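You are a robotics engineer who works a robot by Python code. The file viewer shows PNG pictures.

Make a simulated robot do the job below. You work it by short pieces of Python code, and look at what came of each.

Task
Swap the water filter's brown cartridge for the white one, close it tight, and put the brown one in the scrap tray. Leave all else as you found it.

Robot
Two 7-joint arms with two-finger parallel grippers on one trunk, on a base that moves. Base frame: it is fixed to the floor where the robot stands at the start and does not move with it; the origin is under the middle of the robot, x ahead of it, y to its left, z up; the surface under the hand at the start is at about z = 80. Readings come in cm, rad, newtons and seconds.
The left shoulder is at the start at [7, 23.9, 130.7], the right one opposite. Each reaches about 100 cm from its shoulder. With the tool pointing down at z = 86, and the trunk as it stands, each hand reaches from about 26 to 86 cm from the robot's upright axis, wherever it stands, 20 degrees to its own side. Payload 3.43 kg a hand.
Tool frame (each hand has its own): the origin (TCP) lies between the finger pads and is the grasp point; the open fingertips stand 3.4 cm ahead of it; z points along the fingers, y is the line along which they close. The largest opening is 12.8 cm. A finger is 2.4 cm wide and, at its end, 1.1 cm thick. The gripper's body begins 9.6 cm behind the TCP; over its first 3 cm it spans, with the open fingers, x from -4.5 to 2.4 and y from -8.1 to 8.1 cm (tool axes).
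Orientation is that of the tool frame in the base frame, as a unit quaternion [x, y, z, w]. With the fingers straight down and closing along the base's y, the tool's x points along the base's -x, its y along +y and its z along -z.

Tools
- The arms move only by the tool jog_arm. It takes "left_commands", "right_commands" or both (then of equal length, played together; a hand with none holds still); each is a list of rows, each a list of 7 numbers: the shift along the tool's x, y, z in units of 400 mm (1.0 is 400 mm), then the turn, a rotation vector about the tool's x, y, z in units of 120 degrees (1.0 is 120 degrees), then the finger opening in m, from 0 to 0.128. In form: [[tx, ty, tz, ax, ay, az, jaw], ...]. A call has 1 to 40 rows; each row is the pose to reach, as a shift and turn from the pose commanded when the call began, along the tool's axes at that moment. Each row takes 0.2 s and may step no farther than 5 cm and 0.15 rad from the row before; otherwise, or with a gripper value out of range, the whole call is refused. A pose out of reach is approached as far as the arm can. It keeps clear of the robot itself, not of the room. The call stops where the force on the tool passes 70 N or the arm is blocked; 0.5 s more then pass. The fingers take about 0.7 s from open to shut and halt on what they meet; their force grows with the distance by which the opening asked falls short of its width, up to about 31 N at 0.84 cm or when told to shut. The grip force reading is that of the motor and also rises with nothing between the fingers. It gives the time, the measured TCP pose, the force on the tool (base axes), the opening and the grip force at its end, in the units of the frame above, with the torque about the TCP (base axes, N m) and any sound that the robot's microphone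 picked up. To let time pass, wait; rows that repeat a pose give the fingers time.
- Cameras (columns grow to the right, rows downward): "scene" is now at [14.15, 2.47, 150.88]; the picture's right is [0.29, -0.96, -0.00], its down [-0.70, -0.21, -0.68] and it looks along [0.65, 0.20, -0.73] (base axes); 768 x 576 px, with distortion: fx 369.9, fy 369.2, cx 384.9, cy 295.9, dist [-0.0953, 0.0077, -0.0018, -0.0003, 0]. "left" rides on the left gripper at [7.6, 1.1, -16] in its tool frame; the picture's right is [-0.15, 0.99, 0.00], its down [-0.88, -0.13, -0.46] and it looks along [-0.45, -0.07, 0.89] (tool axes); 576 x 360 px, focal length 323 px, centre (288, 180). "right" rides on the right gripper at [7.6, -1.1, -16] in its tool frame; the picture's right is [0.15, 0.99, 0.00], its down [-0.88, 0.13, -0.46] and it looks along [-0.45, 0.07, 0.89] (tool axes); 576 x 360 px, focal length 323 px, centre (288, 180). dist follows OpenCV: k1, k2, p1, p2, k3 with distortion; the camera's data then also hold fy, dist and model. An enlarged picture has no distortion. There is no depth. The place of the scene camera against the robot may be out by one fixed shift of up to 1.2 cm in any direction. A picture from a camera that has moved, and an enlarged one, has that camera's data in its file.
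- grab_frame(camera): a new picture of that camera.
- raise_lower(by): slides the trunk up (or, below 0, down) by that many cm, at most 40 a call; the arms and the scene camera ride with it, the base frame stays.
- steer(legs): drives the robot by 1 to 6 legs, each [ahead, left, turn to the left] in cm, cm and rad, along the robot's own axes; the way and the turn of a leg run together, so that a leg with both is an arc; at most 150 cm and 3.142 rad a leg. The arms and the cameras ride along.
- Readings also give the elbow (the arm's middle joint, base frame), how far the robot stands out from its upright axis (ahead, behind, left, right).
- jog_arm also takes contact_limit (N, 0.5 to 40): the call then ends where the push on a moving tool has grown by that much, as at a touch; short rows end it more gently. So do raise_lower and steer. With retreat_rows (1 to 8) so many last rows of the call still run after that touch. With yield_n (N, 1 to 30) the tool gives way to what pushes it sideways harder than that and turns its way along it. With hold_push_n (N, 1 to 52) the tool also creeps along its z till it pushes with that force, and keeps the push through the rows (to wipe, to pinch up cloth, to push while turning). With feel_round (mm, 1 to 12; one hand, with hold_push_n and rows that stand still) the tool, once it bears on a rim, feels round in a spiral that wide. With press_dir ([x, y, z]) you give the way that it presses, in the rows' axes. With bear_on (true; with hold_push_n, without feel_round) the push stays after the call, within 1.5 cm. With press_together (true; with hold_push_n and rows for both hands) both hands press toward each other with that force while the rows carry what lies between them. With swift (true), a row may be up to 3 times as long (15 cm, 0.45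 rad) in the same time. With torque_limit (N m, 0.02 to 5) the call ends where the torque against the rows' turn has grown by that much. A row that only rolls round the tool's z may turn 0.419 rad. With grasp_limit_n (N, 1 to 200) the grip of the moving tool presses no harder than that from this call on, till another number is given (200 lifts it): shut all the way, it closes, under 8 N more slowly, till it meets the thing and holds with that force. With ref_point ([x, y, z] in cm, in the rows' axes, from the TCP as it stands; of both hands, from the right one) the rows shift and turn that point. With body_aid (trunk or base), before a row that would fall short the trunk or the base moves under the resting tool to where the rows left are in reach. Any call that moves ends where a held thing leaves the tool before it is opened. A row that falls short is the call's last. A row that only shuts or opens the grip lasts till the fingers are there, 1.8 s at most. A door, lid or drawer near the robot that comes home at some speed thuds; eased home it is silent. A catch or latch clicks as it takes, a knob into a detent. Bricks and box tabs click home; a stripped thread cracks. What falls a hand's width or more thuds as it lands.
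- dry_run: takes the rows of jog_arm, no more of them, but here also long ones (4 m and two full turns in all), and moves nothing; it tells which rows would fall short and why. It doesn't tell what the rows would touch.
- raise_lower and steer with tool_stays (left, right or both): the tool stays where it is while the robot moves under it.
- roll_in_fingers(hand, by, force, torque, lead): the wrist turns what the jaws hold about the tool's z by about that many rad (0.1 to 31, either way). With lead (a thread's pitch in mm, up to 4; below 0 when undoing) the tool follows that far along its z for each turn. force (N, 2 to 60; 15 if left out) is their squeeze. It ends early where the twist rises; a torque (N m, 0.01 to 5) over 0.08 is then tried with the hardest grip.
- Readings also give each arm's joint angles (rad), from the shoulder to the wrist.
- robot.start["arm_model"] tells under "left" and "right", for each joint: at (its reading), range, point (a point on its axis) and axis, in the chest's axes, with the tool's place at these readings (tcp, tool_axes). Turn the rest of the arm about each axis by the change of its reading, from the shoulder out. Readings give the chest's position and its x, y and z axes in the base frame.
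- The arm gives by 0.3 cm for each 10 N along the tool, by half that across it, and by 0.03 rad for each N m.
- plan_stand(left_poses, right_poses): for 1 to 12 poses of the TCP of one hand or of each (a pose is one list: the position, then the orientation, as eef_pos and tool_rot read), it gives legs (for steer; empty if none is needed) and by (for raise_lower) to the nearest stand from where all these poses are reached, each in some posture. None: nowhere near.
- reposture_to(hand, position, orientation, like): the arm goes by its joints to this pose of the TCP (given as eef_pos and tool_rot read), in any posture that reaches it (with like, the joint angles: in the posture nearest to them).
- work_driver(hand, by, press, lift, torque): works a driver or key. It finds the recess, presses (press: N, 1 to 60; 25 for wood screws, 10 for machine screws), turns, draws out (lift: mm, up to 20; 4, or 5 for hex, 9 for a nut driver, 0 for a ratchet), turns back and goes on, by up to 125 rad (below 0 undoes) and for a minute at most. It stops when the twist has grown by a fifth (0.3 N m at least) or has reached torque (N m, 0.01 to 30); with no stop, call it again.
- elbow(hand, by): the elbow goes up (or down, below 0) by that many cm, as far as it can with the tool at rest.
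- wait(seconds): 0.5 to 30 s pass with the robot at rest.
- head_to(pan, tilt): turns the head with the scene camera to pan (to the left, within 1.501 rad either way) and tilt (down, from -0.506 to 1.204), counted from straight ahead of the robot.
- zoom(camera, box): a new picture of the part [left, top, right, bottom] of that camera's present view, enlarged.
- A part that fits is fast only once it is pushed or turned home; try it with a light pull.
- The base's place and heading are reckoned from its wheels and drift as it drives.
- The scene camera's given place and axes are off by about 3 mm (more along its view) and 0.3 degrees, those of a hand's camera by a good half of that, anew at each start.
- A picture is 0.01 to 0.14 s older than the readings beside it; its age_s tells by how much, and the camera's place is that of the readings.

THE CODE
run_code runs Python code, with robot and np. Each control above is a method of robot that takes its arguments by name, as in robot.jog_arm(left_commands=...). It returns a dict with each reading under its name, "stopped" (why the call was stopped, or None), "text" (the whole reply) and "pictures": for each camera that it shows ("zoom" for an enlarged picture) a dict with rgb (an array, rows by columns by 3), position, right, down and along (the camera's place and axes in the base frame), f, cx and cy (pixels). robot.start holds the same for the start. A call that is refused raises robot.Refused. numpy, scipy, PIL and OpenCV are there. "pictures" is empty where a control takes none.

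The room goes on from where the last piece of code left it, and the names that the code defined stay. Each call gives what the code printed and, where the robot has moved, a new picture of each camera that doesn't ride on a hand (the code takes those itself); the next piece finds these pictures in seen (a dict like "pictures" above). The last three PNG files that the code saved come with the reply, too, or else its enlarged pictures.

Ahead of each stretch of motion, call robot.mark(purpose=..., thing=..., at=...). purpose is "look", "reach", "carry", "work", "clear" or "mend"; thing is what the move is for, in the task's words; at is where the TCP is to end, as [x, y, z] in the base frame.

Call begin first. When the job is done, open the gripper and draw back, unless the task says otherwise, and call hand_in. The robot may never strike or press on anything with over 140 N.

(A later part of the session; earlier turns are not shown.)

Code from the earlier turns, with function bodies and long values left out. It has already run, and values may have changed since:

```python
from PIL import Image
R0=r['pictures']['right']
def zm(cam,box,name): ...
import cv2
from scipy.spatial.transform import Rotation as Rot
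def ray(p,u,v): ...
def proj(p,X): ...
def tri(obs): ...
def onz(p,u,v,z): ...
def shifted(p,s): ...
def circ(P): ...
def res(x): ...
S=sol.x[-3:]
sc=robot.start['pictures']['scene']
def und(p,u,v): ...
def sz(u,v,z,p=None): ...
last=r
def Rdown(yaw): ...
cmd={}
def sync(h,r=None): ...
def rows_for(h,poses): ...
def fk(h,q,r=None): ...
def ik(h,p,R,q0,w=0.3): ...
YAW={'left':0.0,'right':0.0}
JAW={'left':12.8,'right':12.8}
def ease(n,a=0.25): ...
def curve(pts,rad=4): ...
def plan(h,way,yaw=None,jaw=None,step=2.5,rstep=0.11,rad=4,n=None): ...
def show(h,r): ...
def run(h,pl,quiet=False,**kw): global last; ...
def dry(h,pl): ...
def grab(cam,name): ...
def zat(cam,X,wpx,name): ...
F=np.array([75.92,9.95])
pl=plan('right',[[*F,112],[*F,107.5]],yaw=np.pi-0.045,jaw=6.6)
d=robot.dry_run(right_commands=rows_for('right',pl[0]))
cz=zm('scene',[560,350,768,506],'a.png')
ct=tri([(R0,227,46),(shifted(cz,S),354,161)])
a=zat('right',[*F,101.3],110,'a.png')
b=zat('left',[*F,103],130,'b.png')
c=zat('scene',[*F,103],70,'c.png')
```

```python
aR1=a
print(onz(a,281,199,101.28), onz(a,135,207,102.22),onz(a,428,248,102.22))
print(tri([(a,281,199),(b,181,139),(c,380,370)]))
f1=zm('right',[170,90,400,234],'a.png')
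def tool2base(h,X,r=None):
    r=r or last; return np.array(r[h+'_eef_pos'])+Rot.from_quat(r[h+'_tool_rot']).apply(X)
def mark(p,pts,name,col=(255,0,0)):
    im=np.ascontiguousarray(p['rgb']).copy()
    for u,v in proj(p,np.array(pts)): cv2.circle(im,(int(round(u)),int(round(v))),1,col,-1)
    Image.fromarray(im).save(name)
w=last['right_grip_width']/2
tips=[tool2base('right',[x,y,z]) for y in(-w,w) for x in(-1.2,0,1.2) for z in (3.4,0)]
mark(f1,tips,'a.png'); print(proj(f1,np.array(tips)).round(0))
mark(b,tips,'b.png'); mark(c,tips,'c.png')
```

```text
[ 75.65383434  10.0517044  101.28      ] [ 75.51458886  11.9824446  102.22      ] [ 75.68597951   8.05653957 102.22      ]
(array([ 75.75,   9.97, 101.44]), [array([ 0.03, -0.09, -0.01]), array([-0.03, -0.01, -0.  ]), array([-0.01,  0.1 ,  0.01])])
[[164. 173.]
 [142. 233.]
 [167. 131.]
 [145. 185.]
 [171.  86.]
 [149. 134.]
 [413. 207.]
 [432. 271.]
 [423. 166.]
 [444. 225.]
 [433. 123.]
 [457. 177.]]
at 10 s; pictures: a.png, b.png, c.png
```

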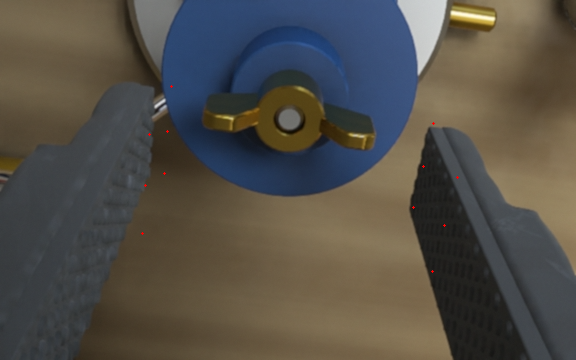

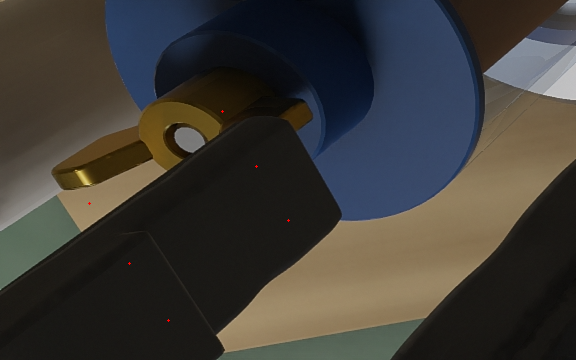

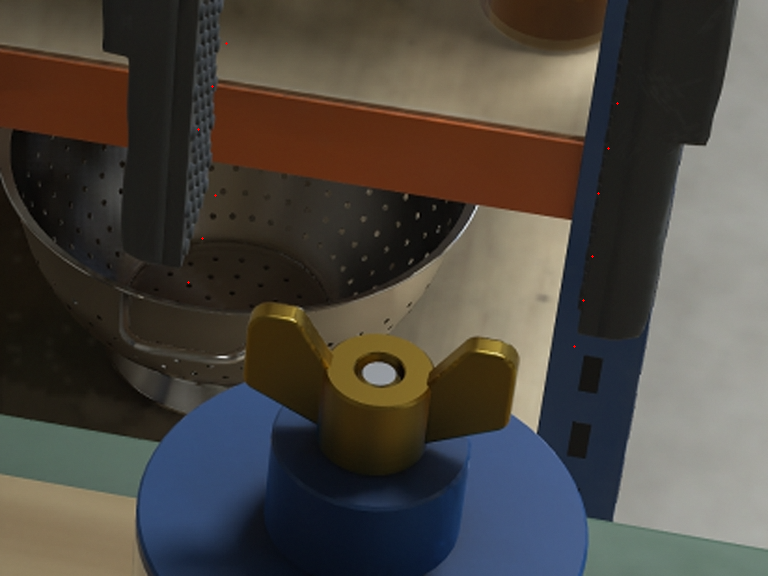

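```python
sync('right'); FR=np.array([75.73,9.82]); Y0=np.pi-0.045
ref_base=zm('scene',[355,255,485,365],'ref.jpg')
p,y,j=plan('right',[[*FR,102.7]],yaw=Y0,jaw=6.2,step=1.0)
p+= [(p[-1][0],p[-1][1],0.0)]*3
r=run('right',(p,y,0.0))
a=zat('right',[*FR,101.3],160,'a.png'); c=zat('scene',[*F,101],70,'c.png')
```

```text
t=12.3 stop=None pos=[75.6, 9.85, 102.9] rot=[1.0, 0.023, 0.0, 0.001] F=[-1.8, -2.2, -0.3] M=[-0.02, -0.07, 0.03] w=4.7 g=31.3 q=[1.574, -0.028, -1.695, 1.138, -1.52, 1.459, 1.115] el=[58.57, -19.72, 130.16]
    ["right joints allow a turn about the tool's z of: [1.92, -4.014]"]
at 12 s; pictures: scene, a.png, c.png
```

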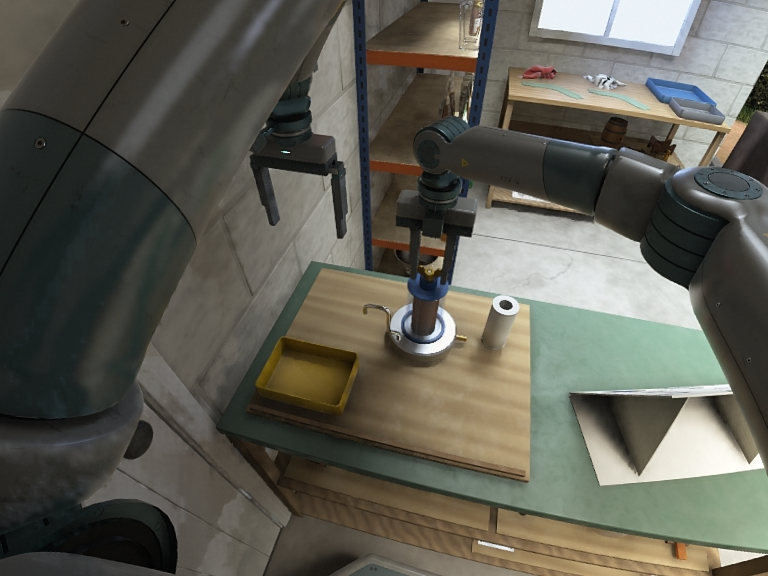

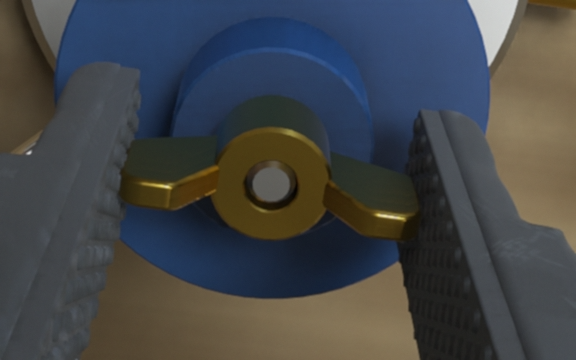

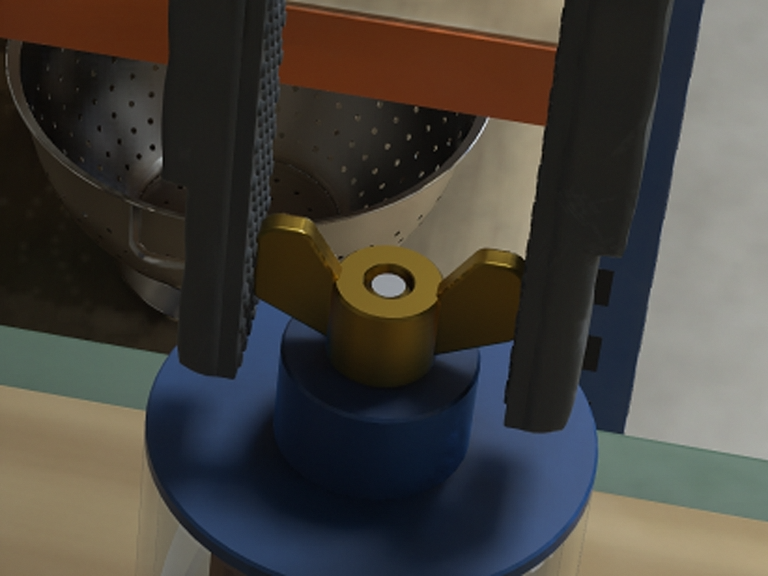

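```python
robot.mark(purpose="work",thing="wing nut of the water filter",at=[75.7,9.85,103.5])
r=run('right',plan('right',[cmd['right'][0]+[0,0,0.04]],yaw=Y0-np.pi/2,n=8),torque_limit=1.5)
a=zat('right',[*FR,101.3],160,'a.png'); c=zm('scene',[355,255,485,365],'c.png'); Image.fromarray(ref_base['rgb']).save('b.png')
```

```text
t=14.4 stop=None pos=[75.8, 9.65, 103.02] rot=[0.693, 0.721, 0.001, 0.001] F=[0.7, -3.3, 0.5] M=[0.02, 0.01, -0.03] w=4.7 g=31.3 q=[1.564, -0.024, -1.672, 1.14, -1.541, 1.473, -0.449] el=[58.67, -19.71, 130.17]
    ["right joints allow a turn about the tool's z of: [3.491, -2.443]"]
at 14 s; pictures: scene, a.png, c.png, b.png
```

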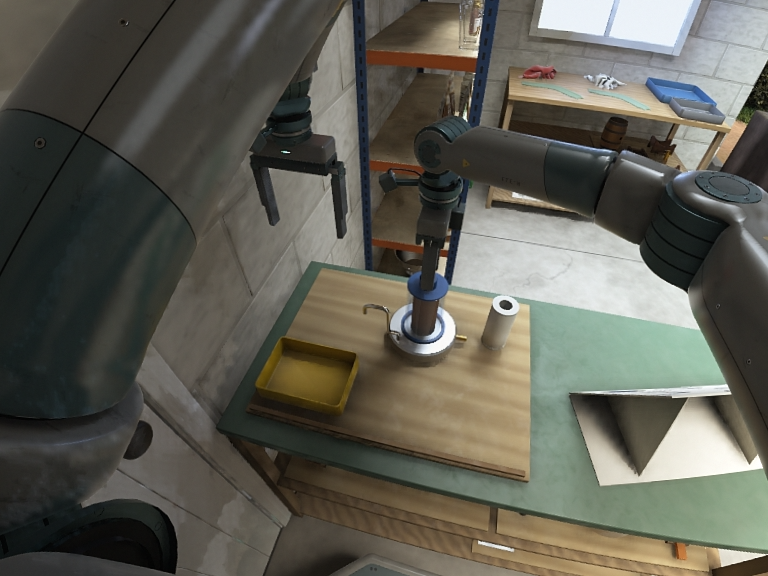

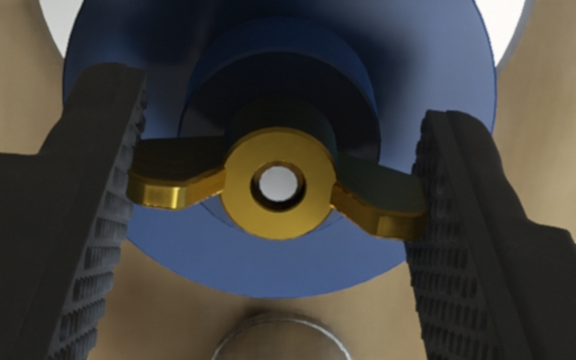

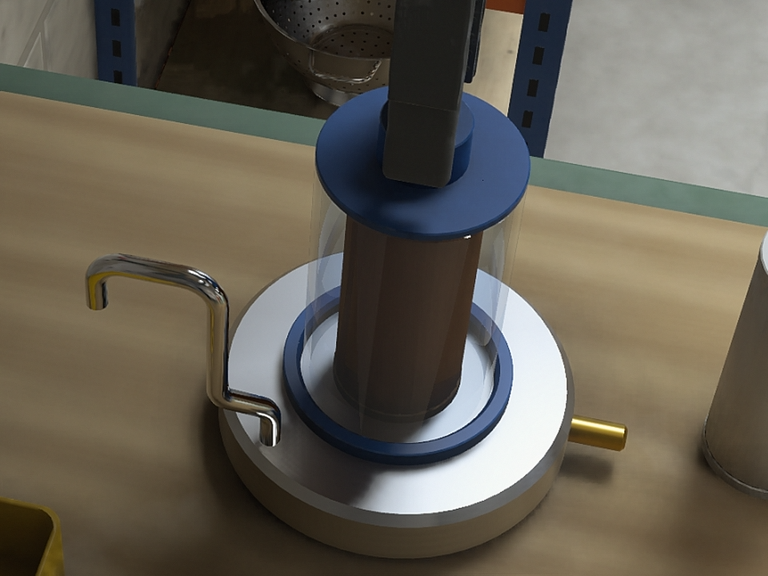

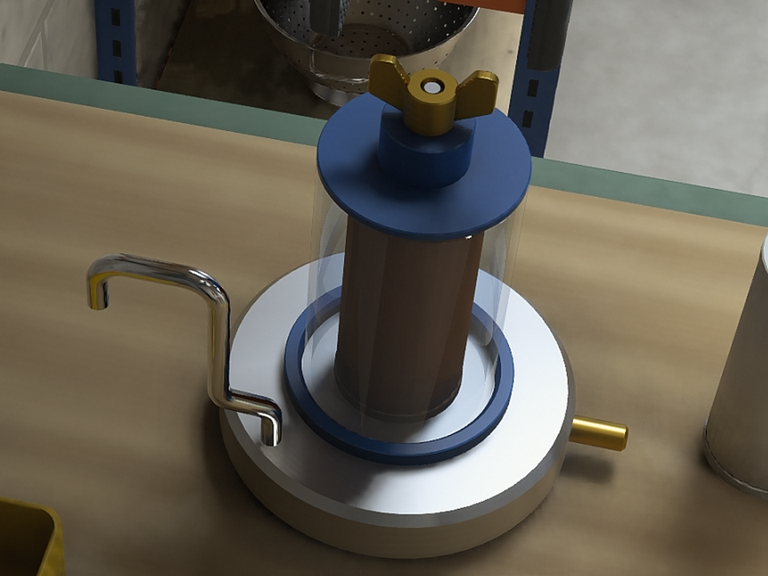

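```python
r=run('right',plan('right',[cmd['right'][0]+[0,-0.04,0.16]],yaw=Y0-np.pi,n=6),torque_limit=1.0)
a=zat('right',[*FR,101.3],160,'a.png'); c=zm('scene',[396,256,460,304],'c.png'); b=zm('left',[0,150,96,210],'b.png')
```

```text
t=16.0 stop=None pos=[75.92, 9.77, 103.01] rot=[-0.019, 1.0, 0.001, 0.0] F=[4.4, 0.7, -1.0] M=[0.01, 0.0, -0.03] w=4.7 g=30.9 q=[1.557, -0.024, -1.656, 1.136, -1.553, 1.482, -2.021] el=[58.61, -19.6, 129.99]
    ["right joints allow a turn about the tool's z of: [5.061, -0.873]"]
at 16 s; pictures: scene, a.png, c.png, b.png
```

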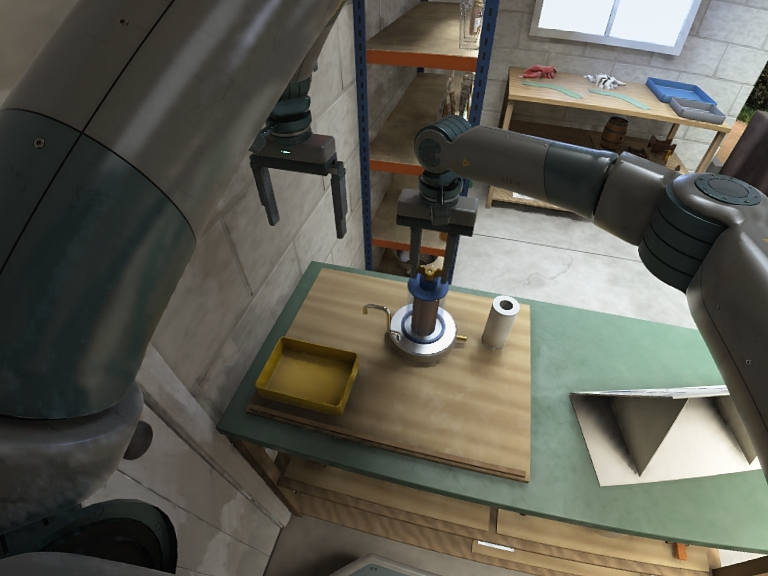

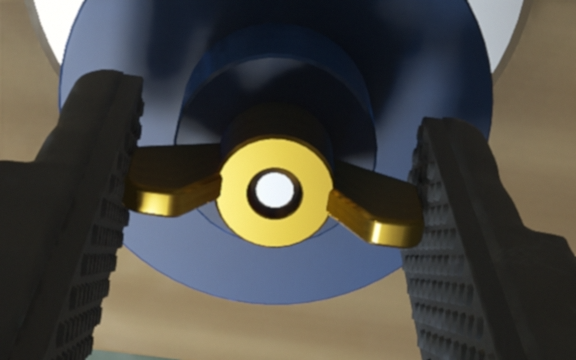

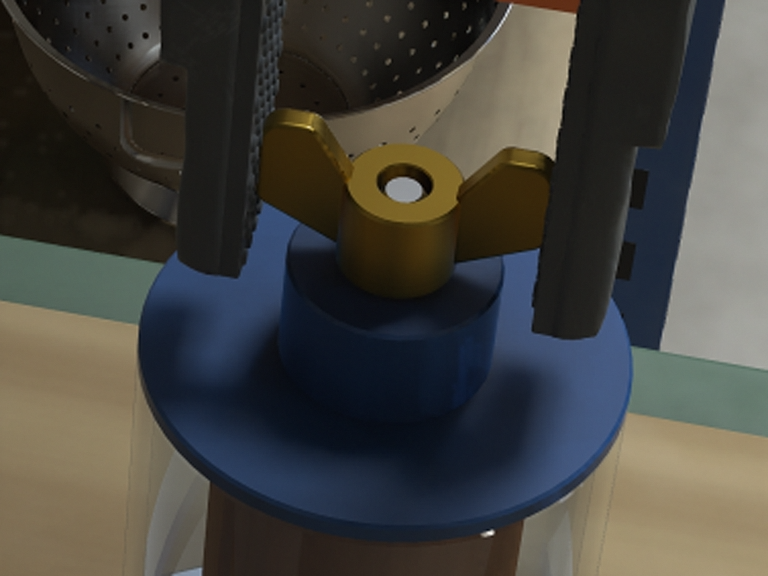

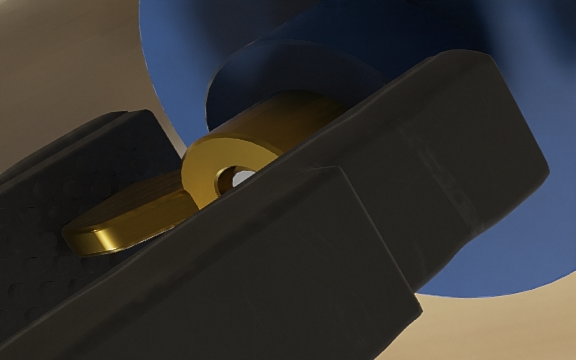

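```python
SS=np.cumsum([.5,1,1,1,1,1,1,1,.5])/8
def stroke_undo(xy,zg,rise):
    p0=cmd['right'][0]; y0=YAW['right']; pg=np.array([*xy,zg])
    P_=[(p0,Rdown(y0),6.0)]
    P_+=[(p0+(pg-p0)*s,Rdown(y0+(Y0-y0)*s),6.0) for s in SS]
    P_+=[(pg,Rdown(Y0),6.0),(pg,Rdown(Y0),0.0)]
    P_+=[(pg+[0,0,rise*s],Rdown(Y0-np.pi*s),0.0) for s in SS]
    return run('right',(P_,Y0-np.pi,0.0))
FR=np.array([75.79,9.79]); nh=1
for i in range(2):
    r=stroke_undo(FR,102.7+0.08*nh,0.28); nh+=1
    if r['right_force'][2]>-1.5: break
a=zat('right',[*FR,101.3],160,'a.png'); c=zm('scene',[396,256,460,304],'c.png')
```

```text
t=22.2 stop=None pos=[75.63, 9.84, 102.95] rot=[-0.021, 1.0, -0.001, 0.0] F=[-2.9, 1.3, -7.2] M=[-0.11, 0.19, -0.02] w=4.7 g=30.9 q=[1.552, -0.024, -1.649, 1.14, -1.56, 1.489, -2.021] el=[58.32, -19.85, 129.71]
    ["right joints allow a turn about the tool's z of: [5.061, -0.873]"]
t=28.2 stop=None pos=[75.79, 9.87, 103.19] rot=[-0.024, 1.0, 0.0, -0.002] F=[-3.5, 0.7, -6.6] M=[0.04, -0.07, -0.01] w=4.7 g=30.9 q=[1.548, -0.024, -1.641, 1.134, -1.564, 1.496, -2.032] el=[58.61, -19.66, 129.64]
    ["right joints allow a turn about the tool's z of: [5.061, -0.873]"]
at 28 s; pictures: scene, a.png, c.png
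```

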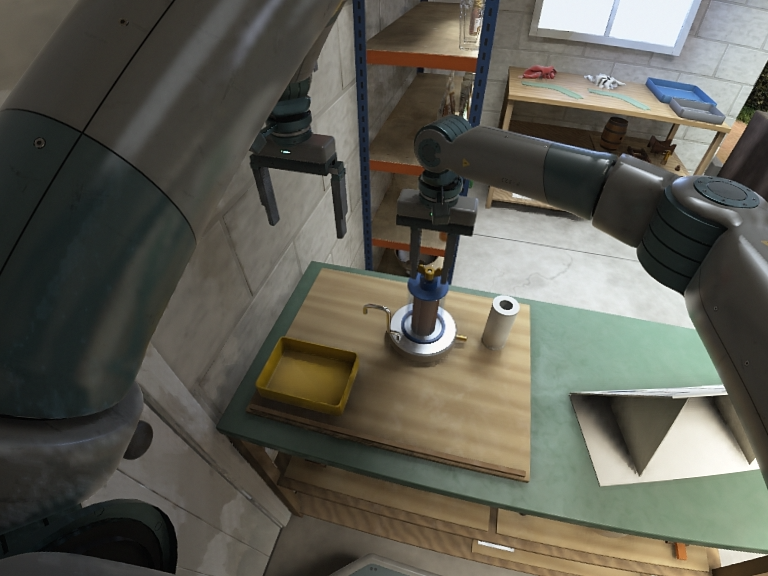

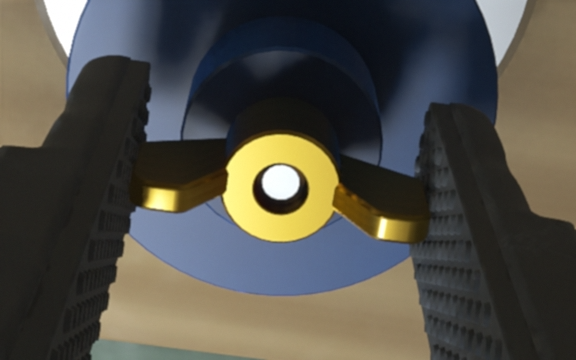

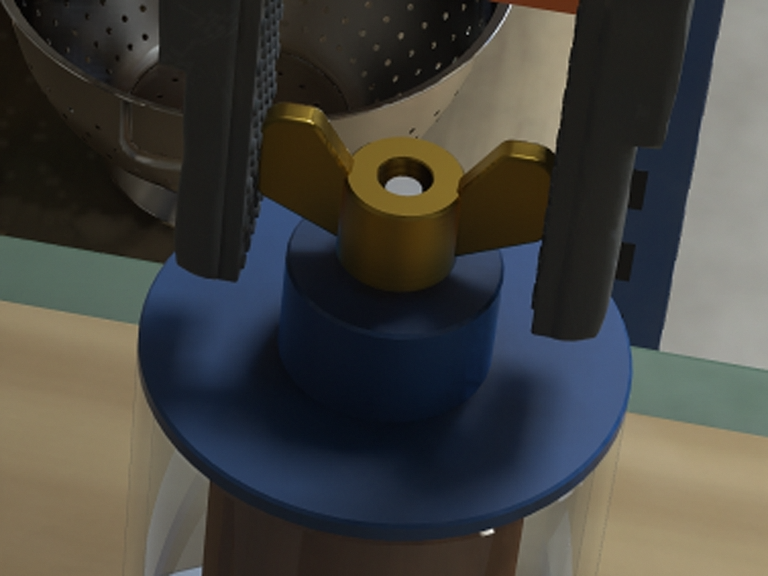

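```python
FR=np.array([75.765,9.80])
for i in range(6):
    r=stroke_undo(FR,102.7+0.075*nh,0.25); nh+=1
    if r['right_force'][2]>-2.5 or r['stopped']: break
print(nh)
a=zat('right',[*FR,101.3],160,'a.png'); c=zm('scene',[396,250,460,298],'c.png')
```

```text
t=33.8 stop=None pos=[75.8, 9.76, 103.29] rot=[-0.02, 1.0, 0.0, -0.002] F=[-2.7, -1.2, -4.6] M=[-0.02, -0.01, -0.06] w=4.7 g=31.2 q=[1.546, -0.024, -1.635, 1.134, -1.567, 1.499, -2.025] el=[58.66, -19.87, 129.25]
    ["right joints allow a turn about the tool's z of: [5.061, -0.873]"]
t=39.7 stop=None pos=[75.88, 9.84, 103.25] rot=[-0.022, 1.0, -0.001, 0.002] F=[1.9, 0.6, -3.0] M=[-0.01, -0.05, -0.02] w=4.7 g=30.9 q=[1.55, -0.024, -1.635, 1.138, -1.571, 1.501, -2.023] el=[58.64, -19.88, 129.68]
    ["right joints allow a turn about the tool's z of: [5.061, -0.873]"]
t=45.2 stop=None pos=[75.85, 9.83, 103.3] rot=[-0.022, 1.0, 0.0, -0.001] F=[0.7, -0.9, -3.4] M=[0.04, -0.01, -0.03] w=4.7 g=30.9 q=[1.546, -0.023, -1.63, 1.138, -1.571, 1.504, -2.025] el=[58.58, -19.8, 129.27]
    ["right joints allow a turn about the tool's z of: [5.061, -0.873]"]
t=50.8 stop=None pos=[75.73, 9.76, 103.33] rot=[-0.021, 1.0, -0.001, 0.0] F=[-2.9, -2.1, -4.4] M=[0.0, 0.03, -0.05] w=4.7 g=31.2 q=[1.546, -0.026, -1.63, 1.133, -1.571, 1.508, -2.026] el=[58.59, -19.47, 129.55]
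    ["right joints allow a turn about the tool's z of: [5.061, -0.873]"]
t=56.7 stop=None pos=[75.85, 9.82, 103.5] rot=[-0.022, 1.0, 0.0, -0.002] F=[-2.7, 1.0, -4.7] M=[0.06, -0.02, -0.03] w=4.7 g=30.7 q=[1.546, -0.023, -1.627, 1.14, -1.571, 1.508, -2.026] el=[58.76, -19.88, 129.3]
    ["right joints allow a turn about the tool's z of: [5.061, -0.873]"]
t=62.7 stop=None pos=[75.7, 9.77, 103.76] rot=[-0.024, 1.0, 0.003, 0.001] F=[0.0, -0.6, -0.5] M=[-0.03, 0.04, 0.04] w=4.7 g=31.6 q=[1.548, -0.019, -1.621, 1.145, -1.574, 1.508, -2.026] el=[58.94, -20.1, 129.3]
    ["right joints allow a turn about the tool's z of: [5.061, -0.873]"]
9
at 63 s; pictures: scene, a.png, c.png
```

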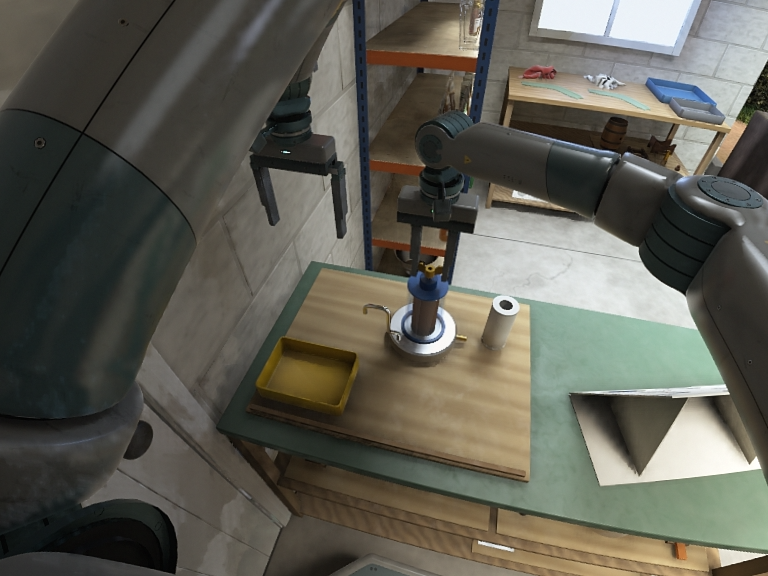

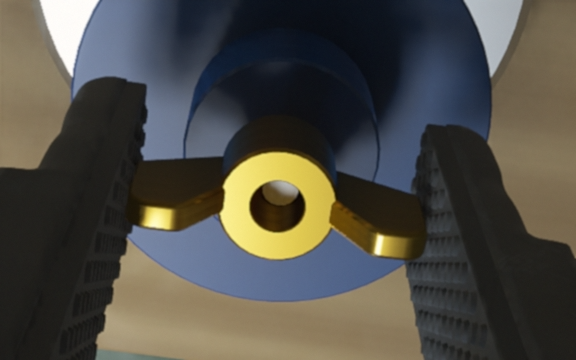

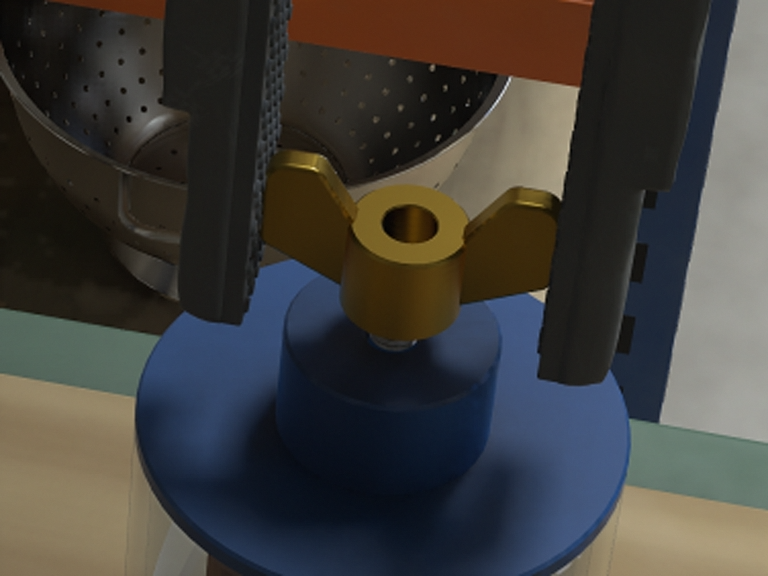

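```python
nut_off=cmd['right'][0].copy(); print(nut_off); nut_in_hand=a
robot.mark(purpose="carry",thing="wing nut of the water filter",at=[75.8,9.8,106.5])
r=run('right',plan('right',[nut_off+[0,0,3]],n=8),contact_limit=6)
a=zat('right',[*FR,101.3],160,'a.png'); c=zm('scene',[396,246,460,294],'c.png'); b=zm('left',[0,150,96,210],'b.png')
```

```text
[ 75.765   9.8   103.55 ]
t=64.9 stop=None pos=[75.93, 9.65, 106.64] rot=[-0.023, 1.0, 0.002, 0.0] F=[-0.1, -0.9, -0.8] M=[0.0, -0.02, 0.0] w=4.7 g=30.9 q=[1.587, -0.019, -1.6, 1.145, -1.548, 1.543, -2.025] el=[58.86, -20.05, 131.26]
    ["right joints allow a turn about the tool's z of: [5.061, -0.873]"]
at 65 s; pictures: scene, a.png, c.png, b.png
```

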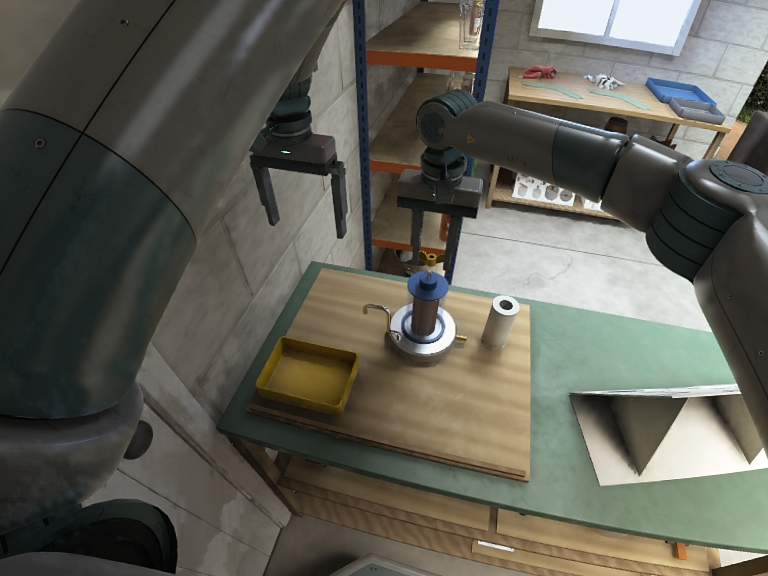

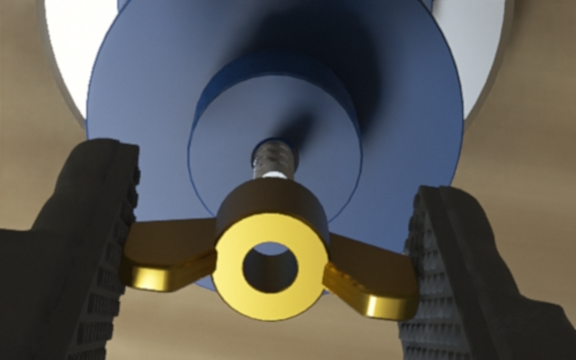

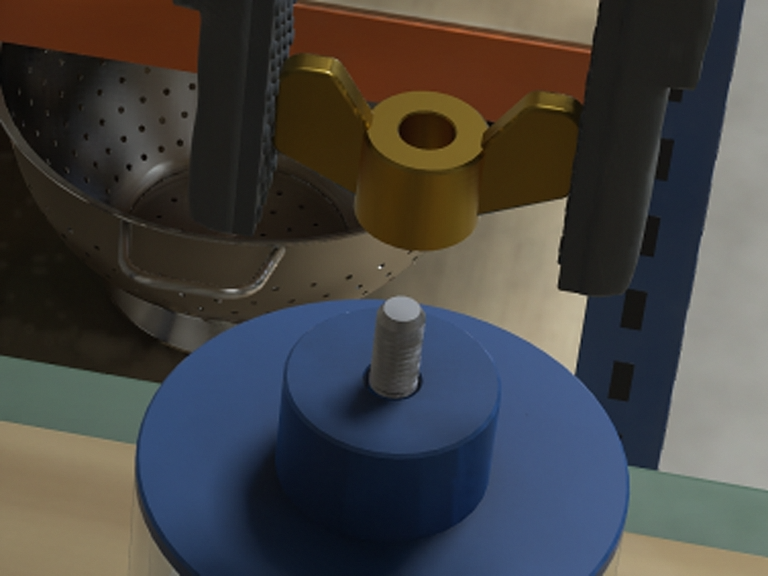

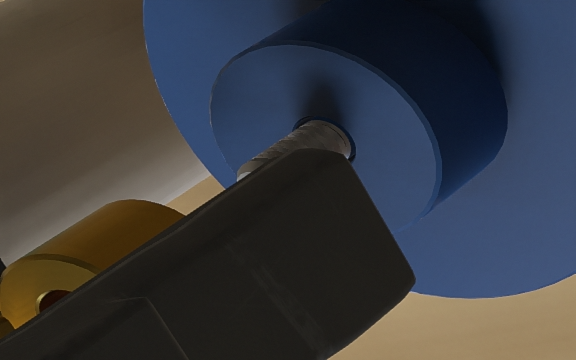

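```python
print(last['left_eef_pos'],last['left_tool_rot'],last['left_joint angles'],cmd['left'][0])
for yaw in (0,0.6):
  q=np.array(last['left_joint angles'])
  for p in ([75.9,9.9,101],[75.9,9.9,121],[78,27,121],[78,27,98],[75.9,9.9,96],[75.9,9.9,116],[57,29.5,116],[57,29.5,94],[79,-6.5,110],[79,-6.5,93],[79,-6.5,115]):
    q,e,el=ik('left',np.array(p),Rdown(yaw),q); print(yaw,p,q.round(2),round(e,3),el.round(1))
def plan2(pl,pr):
    n=max(len(plan('left',**pl)[0]),len(plan('right',**pr)[0])); return plan('left',n=n,**pl),plan('right',n=n,**pr)
A,B=plan2(dict(way=[[75.85,9.9,111],[75.85,9.9,106.5]],yaw=0.0,jaw=5.6),dict(way=[[75,5,114],[70,-27,126]],rad=8))
print(robot.dry_run(left_commands=rows_for('left',A[0]),right_commands=rows_for('right',B[0]))['text'],len(A[0]))
```

```text
[73.21, 33.3, 111.7] [0.002, 1.0, 0.0, 0.0] [2.225, -0.258, 2.529, 1.637, 0.819, 0.925, 2.344] [ 73.18  33.18 111.85]
0 [75.9, 9.9, 101] [ 1.86 -0.4   2.57  1.08  0.87  1.17  2.81] 8.17 [ 55.3   9.1 139.7]
0 [75.9, 9.9, 121] [ 2.17 -0.4   2.57  1.04  0.76  1.47  2.89] 7.431 [ 50.9   9.1 150.9]
0 [78, 27, 121] [ 2.26 -0.33  2.51  1.38  0.74  1.19  2.59] 0.004 [ 49.5  12.1 154.9]
0 [78, 27, 98] [ 1.93 -0.31  2.57  1.42  0.94  0.84  2.47] 0.003 [ 55.7  12.6 142.6]
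0 [75.9, 9.9, 96] [ 1.78 -0.4   2.57  1.06  0.88  1.1   2.81] 7.714 [ 55.9   9.1 136.3]
0 [75.9, 9.9, 116] [ 2.1  -0.4   2.57  1.07  0.79  1.4   2.86] 8.009 [ 52.2   9.1 148.5]
0 [57, 29.5, 116] [ 2.51 -0.4   2.57  2.17  0.95  0.83  2.08] 0.624 [ 42.2   9.1 161.3]
0 [57, 29.5, 94] [ 1.97 -0.4   2.57  2.13  1.67  0.69  1.56] 0.501 [ 54.1   9.1 143.9]
0 [79, -6.5, 110] [ 1.8  -0.4   2.57  0.53  0.87  1.5   3.  ] 12.98 [ 55.8   9.1 137.2]
0 [79, -6.5, 93] [ 1.54 -0.4   2.57  0.51  0.87  1.23  3.  ] 11.576 [ 56.1   9.1 126.6]
0 [79, -6.5, 115] [ 1.88 -0.4   2.57  0.54  0.87  1.56  3.  ] 12.997 [ 55.2   9.1 140.2]
0.6 [75.9, 9.9, 101] [ 1.86 -0.4   2.57  1.08  0.87  1.17  2.21] 8.169 [ 55.3   9.1 139.7]
0.6 [75.9, 9.9, 121] [ 2.17 -0.4   2.57  1.04  0.76  1.47  2.29] 7.43 [ 50.9   9.1 150.9]
0.6 [78, 27, 121] [ 2.26 -0.33  2.51  1.38  0.74  1.19  1.99] 0.004 [ 49.5  12.1 154.9]
0.6 [78, 27, 98] [ 1.93 -0.31  2.57  1.42  0.94  0.84  1.87] 0.003 [ 55.7  12.6 142.6]
0.6 [75.9, 9.9, 96] [ 1.78 -0.4   2.57  1.06  0.88  1.1   2.21] 7.712 [ 55.9   9.1 136.3]
0.6 [75.9, 9.9, 116] [ 2.1  -0.4   2.57  1.07  0.79  1.4   2.26] 8.008 [ 52.2   9.1 148.5]
0.6 [57, 29.5, 116] [ 2.51 -0.4   2.57  2.17  0.95  0.83  1.48] 0.623 [ 42.2   9.1 161.3]
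0.6 [57, 29.5, 94] [ 1.97 -0.4   2.57  2.13  1.67  0.69  0.96] 0.5 [ 54.1   9.1 143.9]
0.6 [79, -6.5, 110] [ 1.63 -0.4   2.57  0.03  0.66  1.7   2.93] 6.225 [ 56.3   9.1 130.2]
0.6 [79, -6.5, 93] [ 1.37 -0.4   2.57  0.03  0.56  1.44  2.93] 5.078 [ 54.9   9.  120. ]
0.6 [79, -6.5, 115] [ 1.7  -0.4   2.57  0.03  0.69  1.77  2.94] 5.918 [ 56.3   9.1 133.2]
left hand would fall short: row 5, 6, 7, 8, 9, 10, 11, 12, 13, 14, 15, 16, 17, 18 (row 5: the arm would meet the robot's body; short by 1.3 cm and 0.0 rad; the last pose is in reach with the trunk moved by -35.0 cm; with body_aid the robot looks for a place from which the rows are in reach) 18
at 65 s; pictures: scene
```

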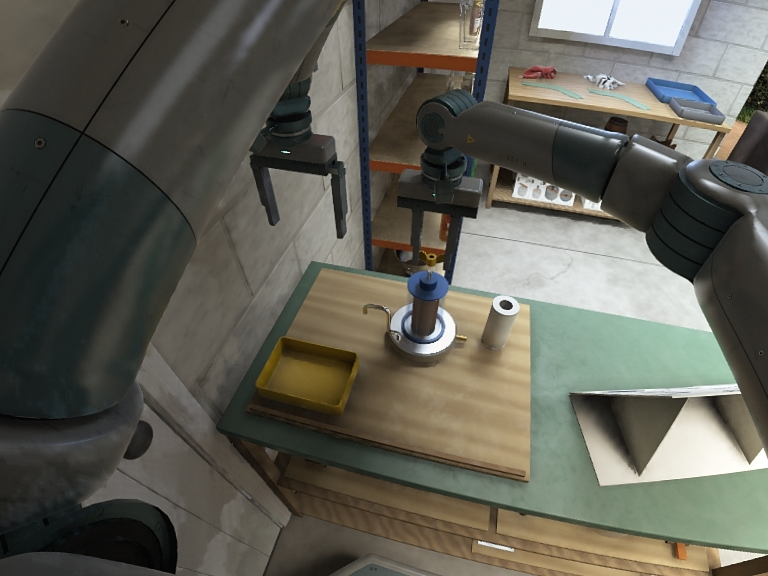

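```python
def dryway(h,pts):
    poses=[];p0=cmd[h][0];y0=YAW[h]
    for p,y in pts: poses.append((np.array(p,float),Rdown(y),JAW[h]))
    print(robot.dry_run(**{h+'_commands':rows_for(h,poses)})['text'])
y=-0.045
dryway('right',[([62,11,105],y),([59,11,84.5],y),([62,11,105],y),([75.8,9.8,101],y),([75.8,9.8,121],y),([62,-2,120],y),([62,-2,98],y),([75.8,9.8,105],y),([75.8,9.8,95],y),([75.8,9.8,115],y),([60,13,112],y),([57,27,101],y),([57,27,92],y),([57,27,102],y),([62,8,107],y),([79,-6.5,105],y),([79,-6.5,92],y),([79,-6.5,115],y),([75.8,9.8,115],y)])
q=np.array(last['right_joint angles'])
for p in ([62,11,105],[59,11,95],[59,11,84.5],[62,11,105],[75.8,9.8,101],[75.8,9.8,121],[62,-2,120],[62,-2,98],[75.8,9.8,95],[75.8,9.8,115],[60,13,112],[57,27,101],[57,27,92],[57,29.5,92],[79,-6.5,92]):
    q,e,el=ik('right',np.array(p),Rdown(y),q); print(p,q.round(2),round(e,3),el.round(1))
# nut bottom against finger tips
c2=shifted(c,S)
print('nut top',tri([(a,271,267),(c2,427,131)]))
print('tip',tri([(a,138,146),(c2,250,234)]),tri([(a,421,187),(c2,562,292)]))
```

```text
every row is in reach
[62, 11, 105] [ 1.56  0.05 -1.62  1.63 -1.58  1.52 -1.61] 0.004 [ 59.  -22.6 130.3]
[59, 11, 95] [ 1.43  0.04 -1.73  1.67 -1.73  1.42 -1.53] 0.001 [ 58.5 -22.4 124.1]
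[59, 11, 84.5] [ 1.28  0.02 -1.83  1.55 -1.86  1.31 -1.58] 0.001 [ 57.  -21.4 117.7]
[62, 11, 105] [ 1.56  0.05 -1.62  1.63 -1.58  1.52 -1.61] 0.001 [ 59.  -22.7 130.2]
[75.8, 9.8, 101] [ 1.51 -0.03 -1.64  1.1  -1.6   1.48 -2.05] 0.006 [ 58.7 -19.2 127.7]
[75.8, 9.8, 121] [ 1.76 -0.05 -1.5   1.04 -1.43  1.72 -2.09] 0.002 [ 57.9 -18.4 139.2]
[62, -2, 120] [ 1.77  0.34 -1.47  1.83 -1.35  1.68 -1.68] 0.005 [ 56.6 -35.1 139.2]
[62, -2, 98] [ 1.46  0.35 -1.68  1.86 -1.71  1.46 -1.66] 0.002 [ 57.2 -35.2 125.9]
[75.8, 9.8, 95] [ 1.41 -0.04 -1.66  1.06 -1.67  1.43 -2.07] 0.009 [ 58.2 -18.6 123.8]
[75.8, 9.8, 115] [ 1.68 -0.03 -1.52  1.09 -1.5   1.66 -2.06] 0.001 [ 58.5 -19.1 135.3]
[60, 13, 112] [ 1.64  0.01 -1.53  1.64 -1.49  1.61 -1.55] 0.004 [ 58.8 -20.8 134. ]
[57, 27, 101] [ 1.49 -0.33 -1.66  1.28 -1.62  1.49 -1.57] 0.003 [ 55.4  -6.7 127.4]
[57, 27, 92] [ 1.37 -0.35 -1.76  1.21 -1.71  1.39 -1.6 ] 0.001 [ 54.3  -6.1 122.1]
[57, 29.5, 92] [ 1.24 -0.4  -1.6   1.11 -1.89  1.52 -1.67] 0.089 [ 52.2  -4.  118.3]
[79, -6.5, 92] [ 1.31  0.26 -1.53  1.2  -1.8   1.46 -2.24] 0.003 [ 56.9 -31.7 120.1]
nut top (array([ 75.97,   9.68, 105.  ]), [array([-0.02,  0.18,  0.01]), array([ 0.02, -0.18, -0.01])])
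tip (array([ 73.05,   9.5 , 105.95]), [array([-0.82,  2.35, -0.43]), array([ 0.82, -2.35,  0.43])]) (array([ 73.71,   9.33, 105.03]), [array([-0.28, -2.16, -0.51]), array([0.28, 2.16, 0.51])])
at 65 s; pictures: scene
```

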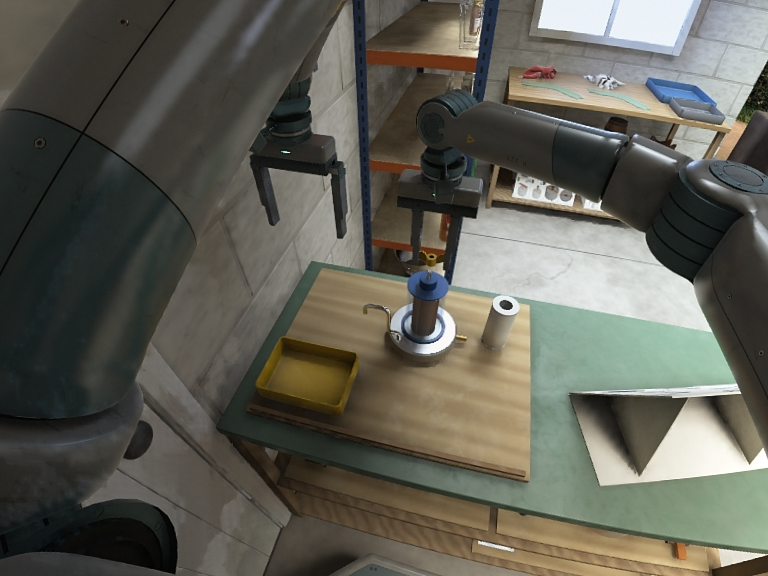

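```python
NP=np.array([59.0,11.0])
robot.mark(purpose="carry",thing="wing nut of the water filter",at=[59,11,84.5])
r=run('right',plan('right',[[*NP,107],[*NP,86.0]],rad=9,step=2.4))
assert r['right_elbow'][2]>115
r=run('right',plan('right',[[*NP,83.8]],n=12),contact_limit=2.5)
a=zat('right',[*NP,83],160,'a.png'); c=zat('scene',[*NP,83],64,'c.png')
```

```text
t=68.6 stop=None pos=[59.13, 10.89, 86.11] rot=[-0.022, 1.0, 0.003, 0.001] F=[0.4, 0.4, -0.9] M=[-0.02, -0.01, 0.02] w=4.7 g=31.3 q=[1.311, 0.021, -1.82, 1.585, -1.848, 1.325, -1.555] el=[57.32, -22.11, 118.87]
    ["right joints allow a turn about the tool's z of: [5.061, -1.396]"]
t=71.1 stop=stopped in row 10 (right hand): the force on the tool changed by as much as was asked; the commanded pose now lies on the row's line, as far along as the tool got pos=[59.02, 11.12, 84.54] rot=[-0.021, 1.0, 0.001, 0.0] F=[-0.4, -0.9, -0.4] M=[-0.02, 0.02, -0.01] w=4.7 g=31.2 q=[1.29, 0.012, -1.833, 1.559, -1.862, 1.309, -1.566] el=[56.89, -21.21, 118.1]
    ["right joints allow a turn about the tool's z of: [5.061, -1.396]", "stopped in row 10 (right hand): the force on the tool changed by as much as was asked; the commanded pose now lies on the row's line, as far along as the tool got"]
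at 71 s; pictures: scene, a.png, c.png
```

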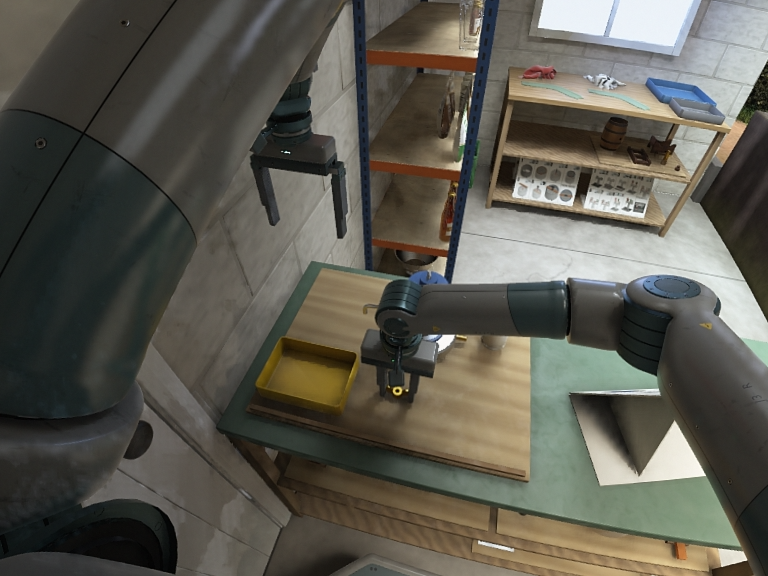

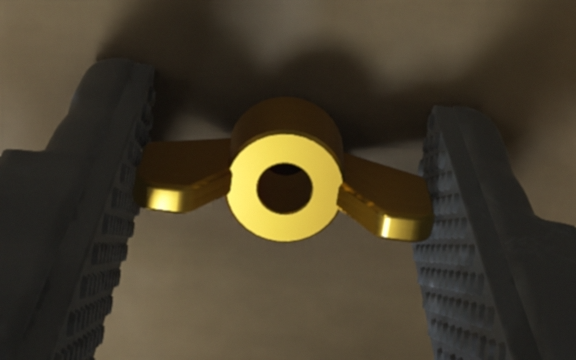

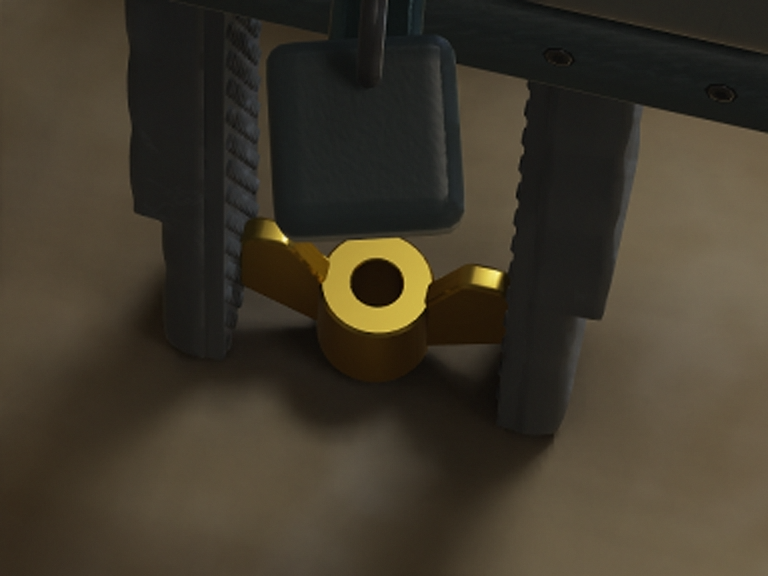

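```python
yN=Y0-np.pi
def fixcmd(xy,yaw,z=None):
    cmd['right']=(np.array([*xy,last['right_eef_pos'][2] if z is None else z]),Rdown(yaw)); YAW['right']=yaw
fixcmd(NP,yN,84.5)
def jaw(w,**kw):
    return run('right',([(cmd['right'][0],cmd['right'][1],w)],YAW['right'],w),**kw)
robot.mark(purpose="clear",thing="wing nut of the water filter",at=[59,11,84.5])
jaw(5.8)
nut_down=zat('right',[*NP,83],160,'b.png')
robot.mark(purpose="reach",thing="housing of the water filter",at=[75.77,9.8,101.3])
r=run('right',plan('right',[[*NP,107.5],[*FR,107.5],[*FR,101.35]],rad=6,step=2.2))
a=zat('right',[*FR,99.5],200,'a.png'); c=zm('scene',[390,246,470,306],'c.png')
```

```text
t=71.7 stop=None pos=[59.02, 11.17, 84.54] rot=[-0.023, 1.0, 0.001, 0.0] F=[-0.1, -0.4, -0.5] M=[0.02, 0.01, -0.05] w=5.8 g=0.1 q=[1.29, 0.012, -1.833, 1.557, -1.862, 1.309, -1.566] el=[56.89, -21.21, 118.1]
    ["right joints allow a turn about the tool's z of: [5.061, -1.396]"]
t=76.1 stop=None pos=[76.03, 9.85, 101.41] rot=[-0.022, 1.0, 0.001, 0.0] F=[-0.5, 0.5, -0.1] M=[0.01, 0.01, 0.02] w=5.8 g=0.1 q=[1.515, -0.023, -1.632, 1.134, -1.599, 1.489, -2.028] el=[59.03, -19.68, 128.09]
    ["right joints allow a turn about the tool's z of: [5.061, -0.873]"]
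at 76 s; pictures: scene, b.png, a.png, c.png
```

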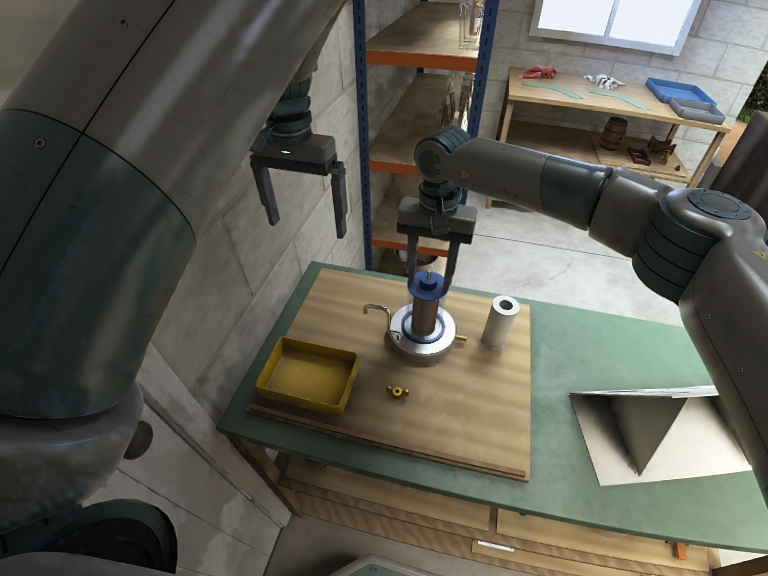

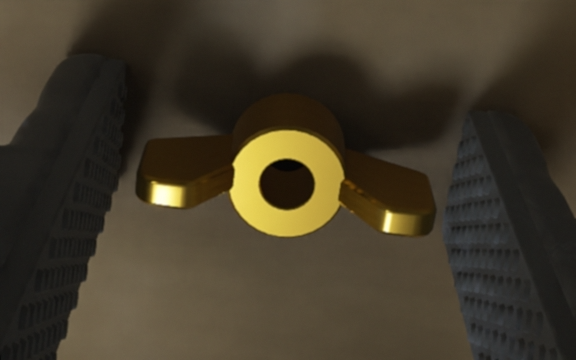

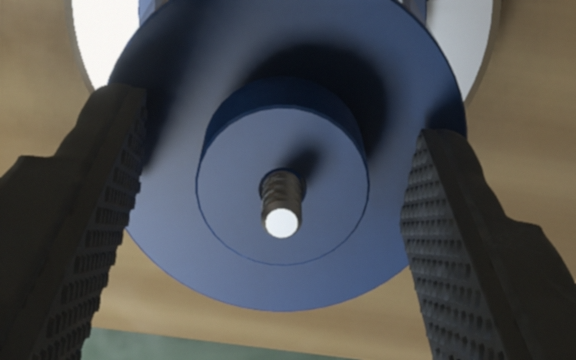

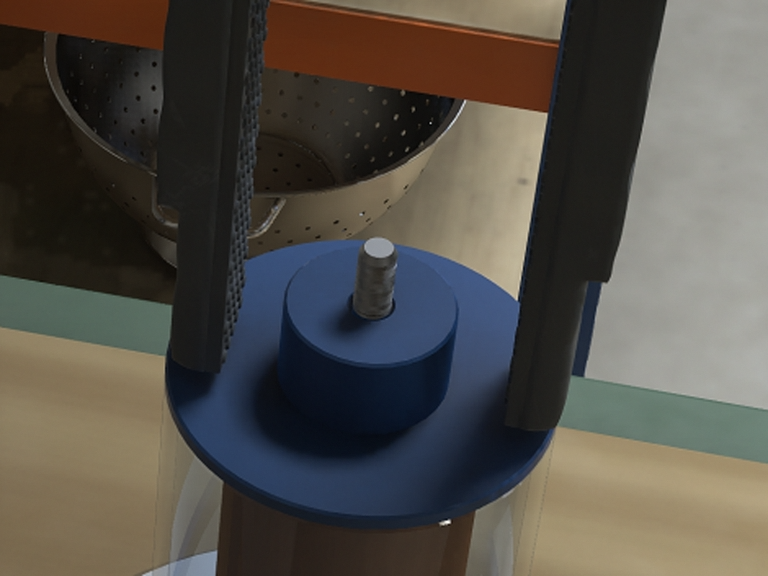

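```python
r=jaw(0.0); h_pick=cmd['right'][0].copy()
h_ref=zm('right',[190,110,390,235],'b.png')
robot.mark(purpose="carry",thing="housing of the water filter",at=[62,-2,98.5])
r=run('right',plan('right',[h_pick+[0,0,4.5]],n=9),contact_limit=10)
a=zm('right',[190,110,390,235],'a.png'); c=zm('scene',[355,235,505,365],'c.png')
```

```text
t=77.1 stop=None pos=[75.98, 9.87, 101.39] rot=[-0.023, 1.0, 0.001, 0.0] F=[1.5, 2.0, 1.0] M=[0.04, -0.04, -0.01] w=3.54 g=30.6 q=[1.515, -0.021, -1.632, 1.138, -1.599, 1.489, -2.026] el=[58.58, -19.91, 128.02]
    ["right joints allow a turn about the tool's z of: [5.061, -0.873]"]
t=79.7 stop=None pos=[75.88, 9.68, 105.92] rot=[-0.023, 1.0, 0.001, -0.001] F=[-0.1, -0.5, -1.8] M=[-0.01, -0.02, 0.03] w=3.54 g=31.1 q=[1.574, -0.021, -1.599, 1.141, -1.559, 1.543, -2.026] el=[59.1, -19.82, 130.61]
    ["right joints allow a turn about the tool's z of: [5.061, -0.873]"]
at 80 s; pictures: scene, b.png, a.png, c.png
```

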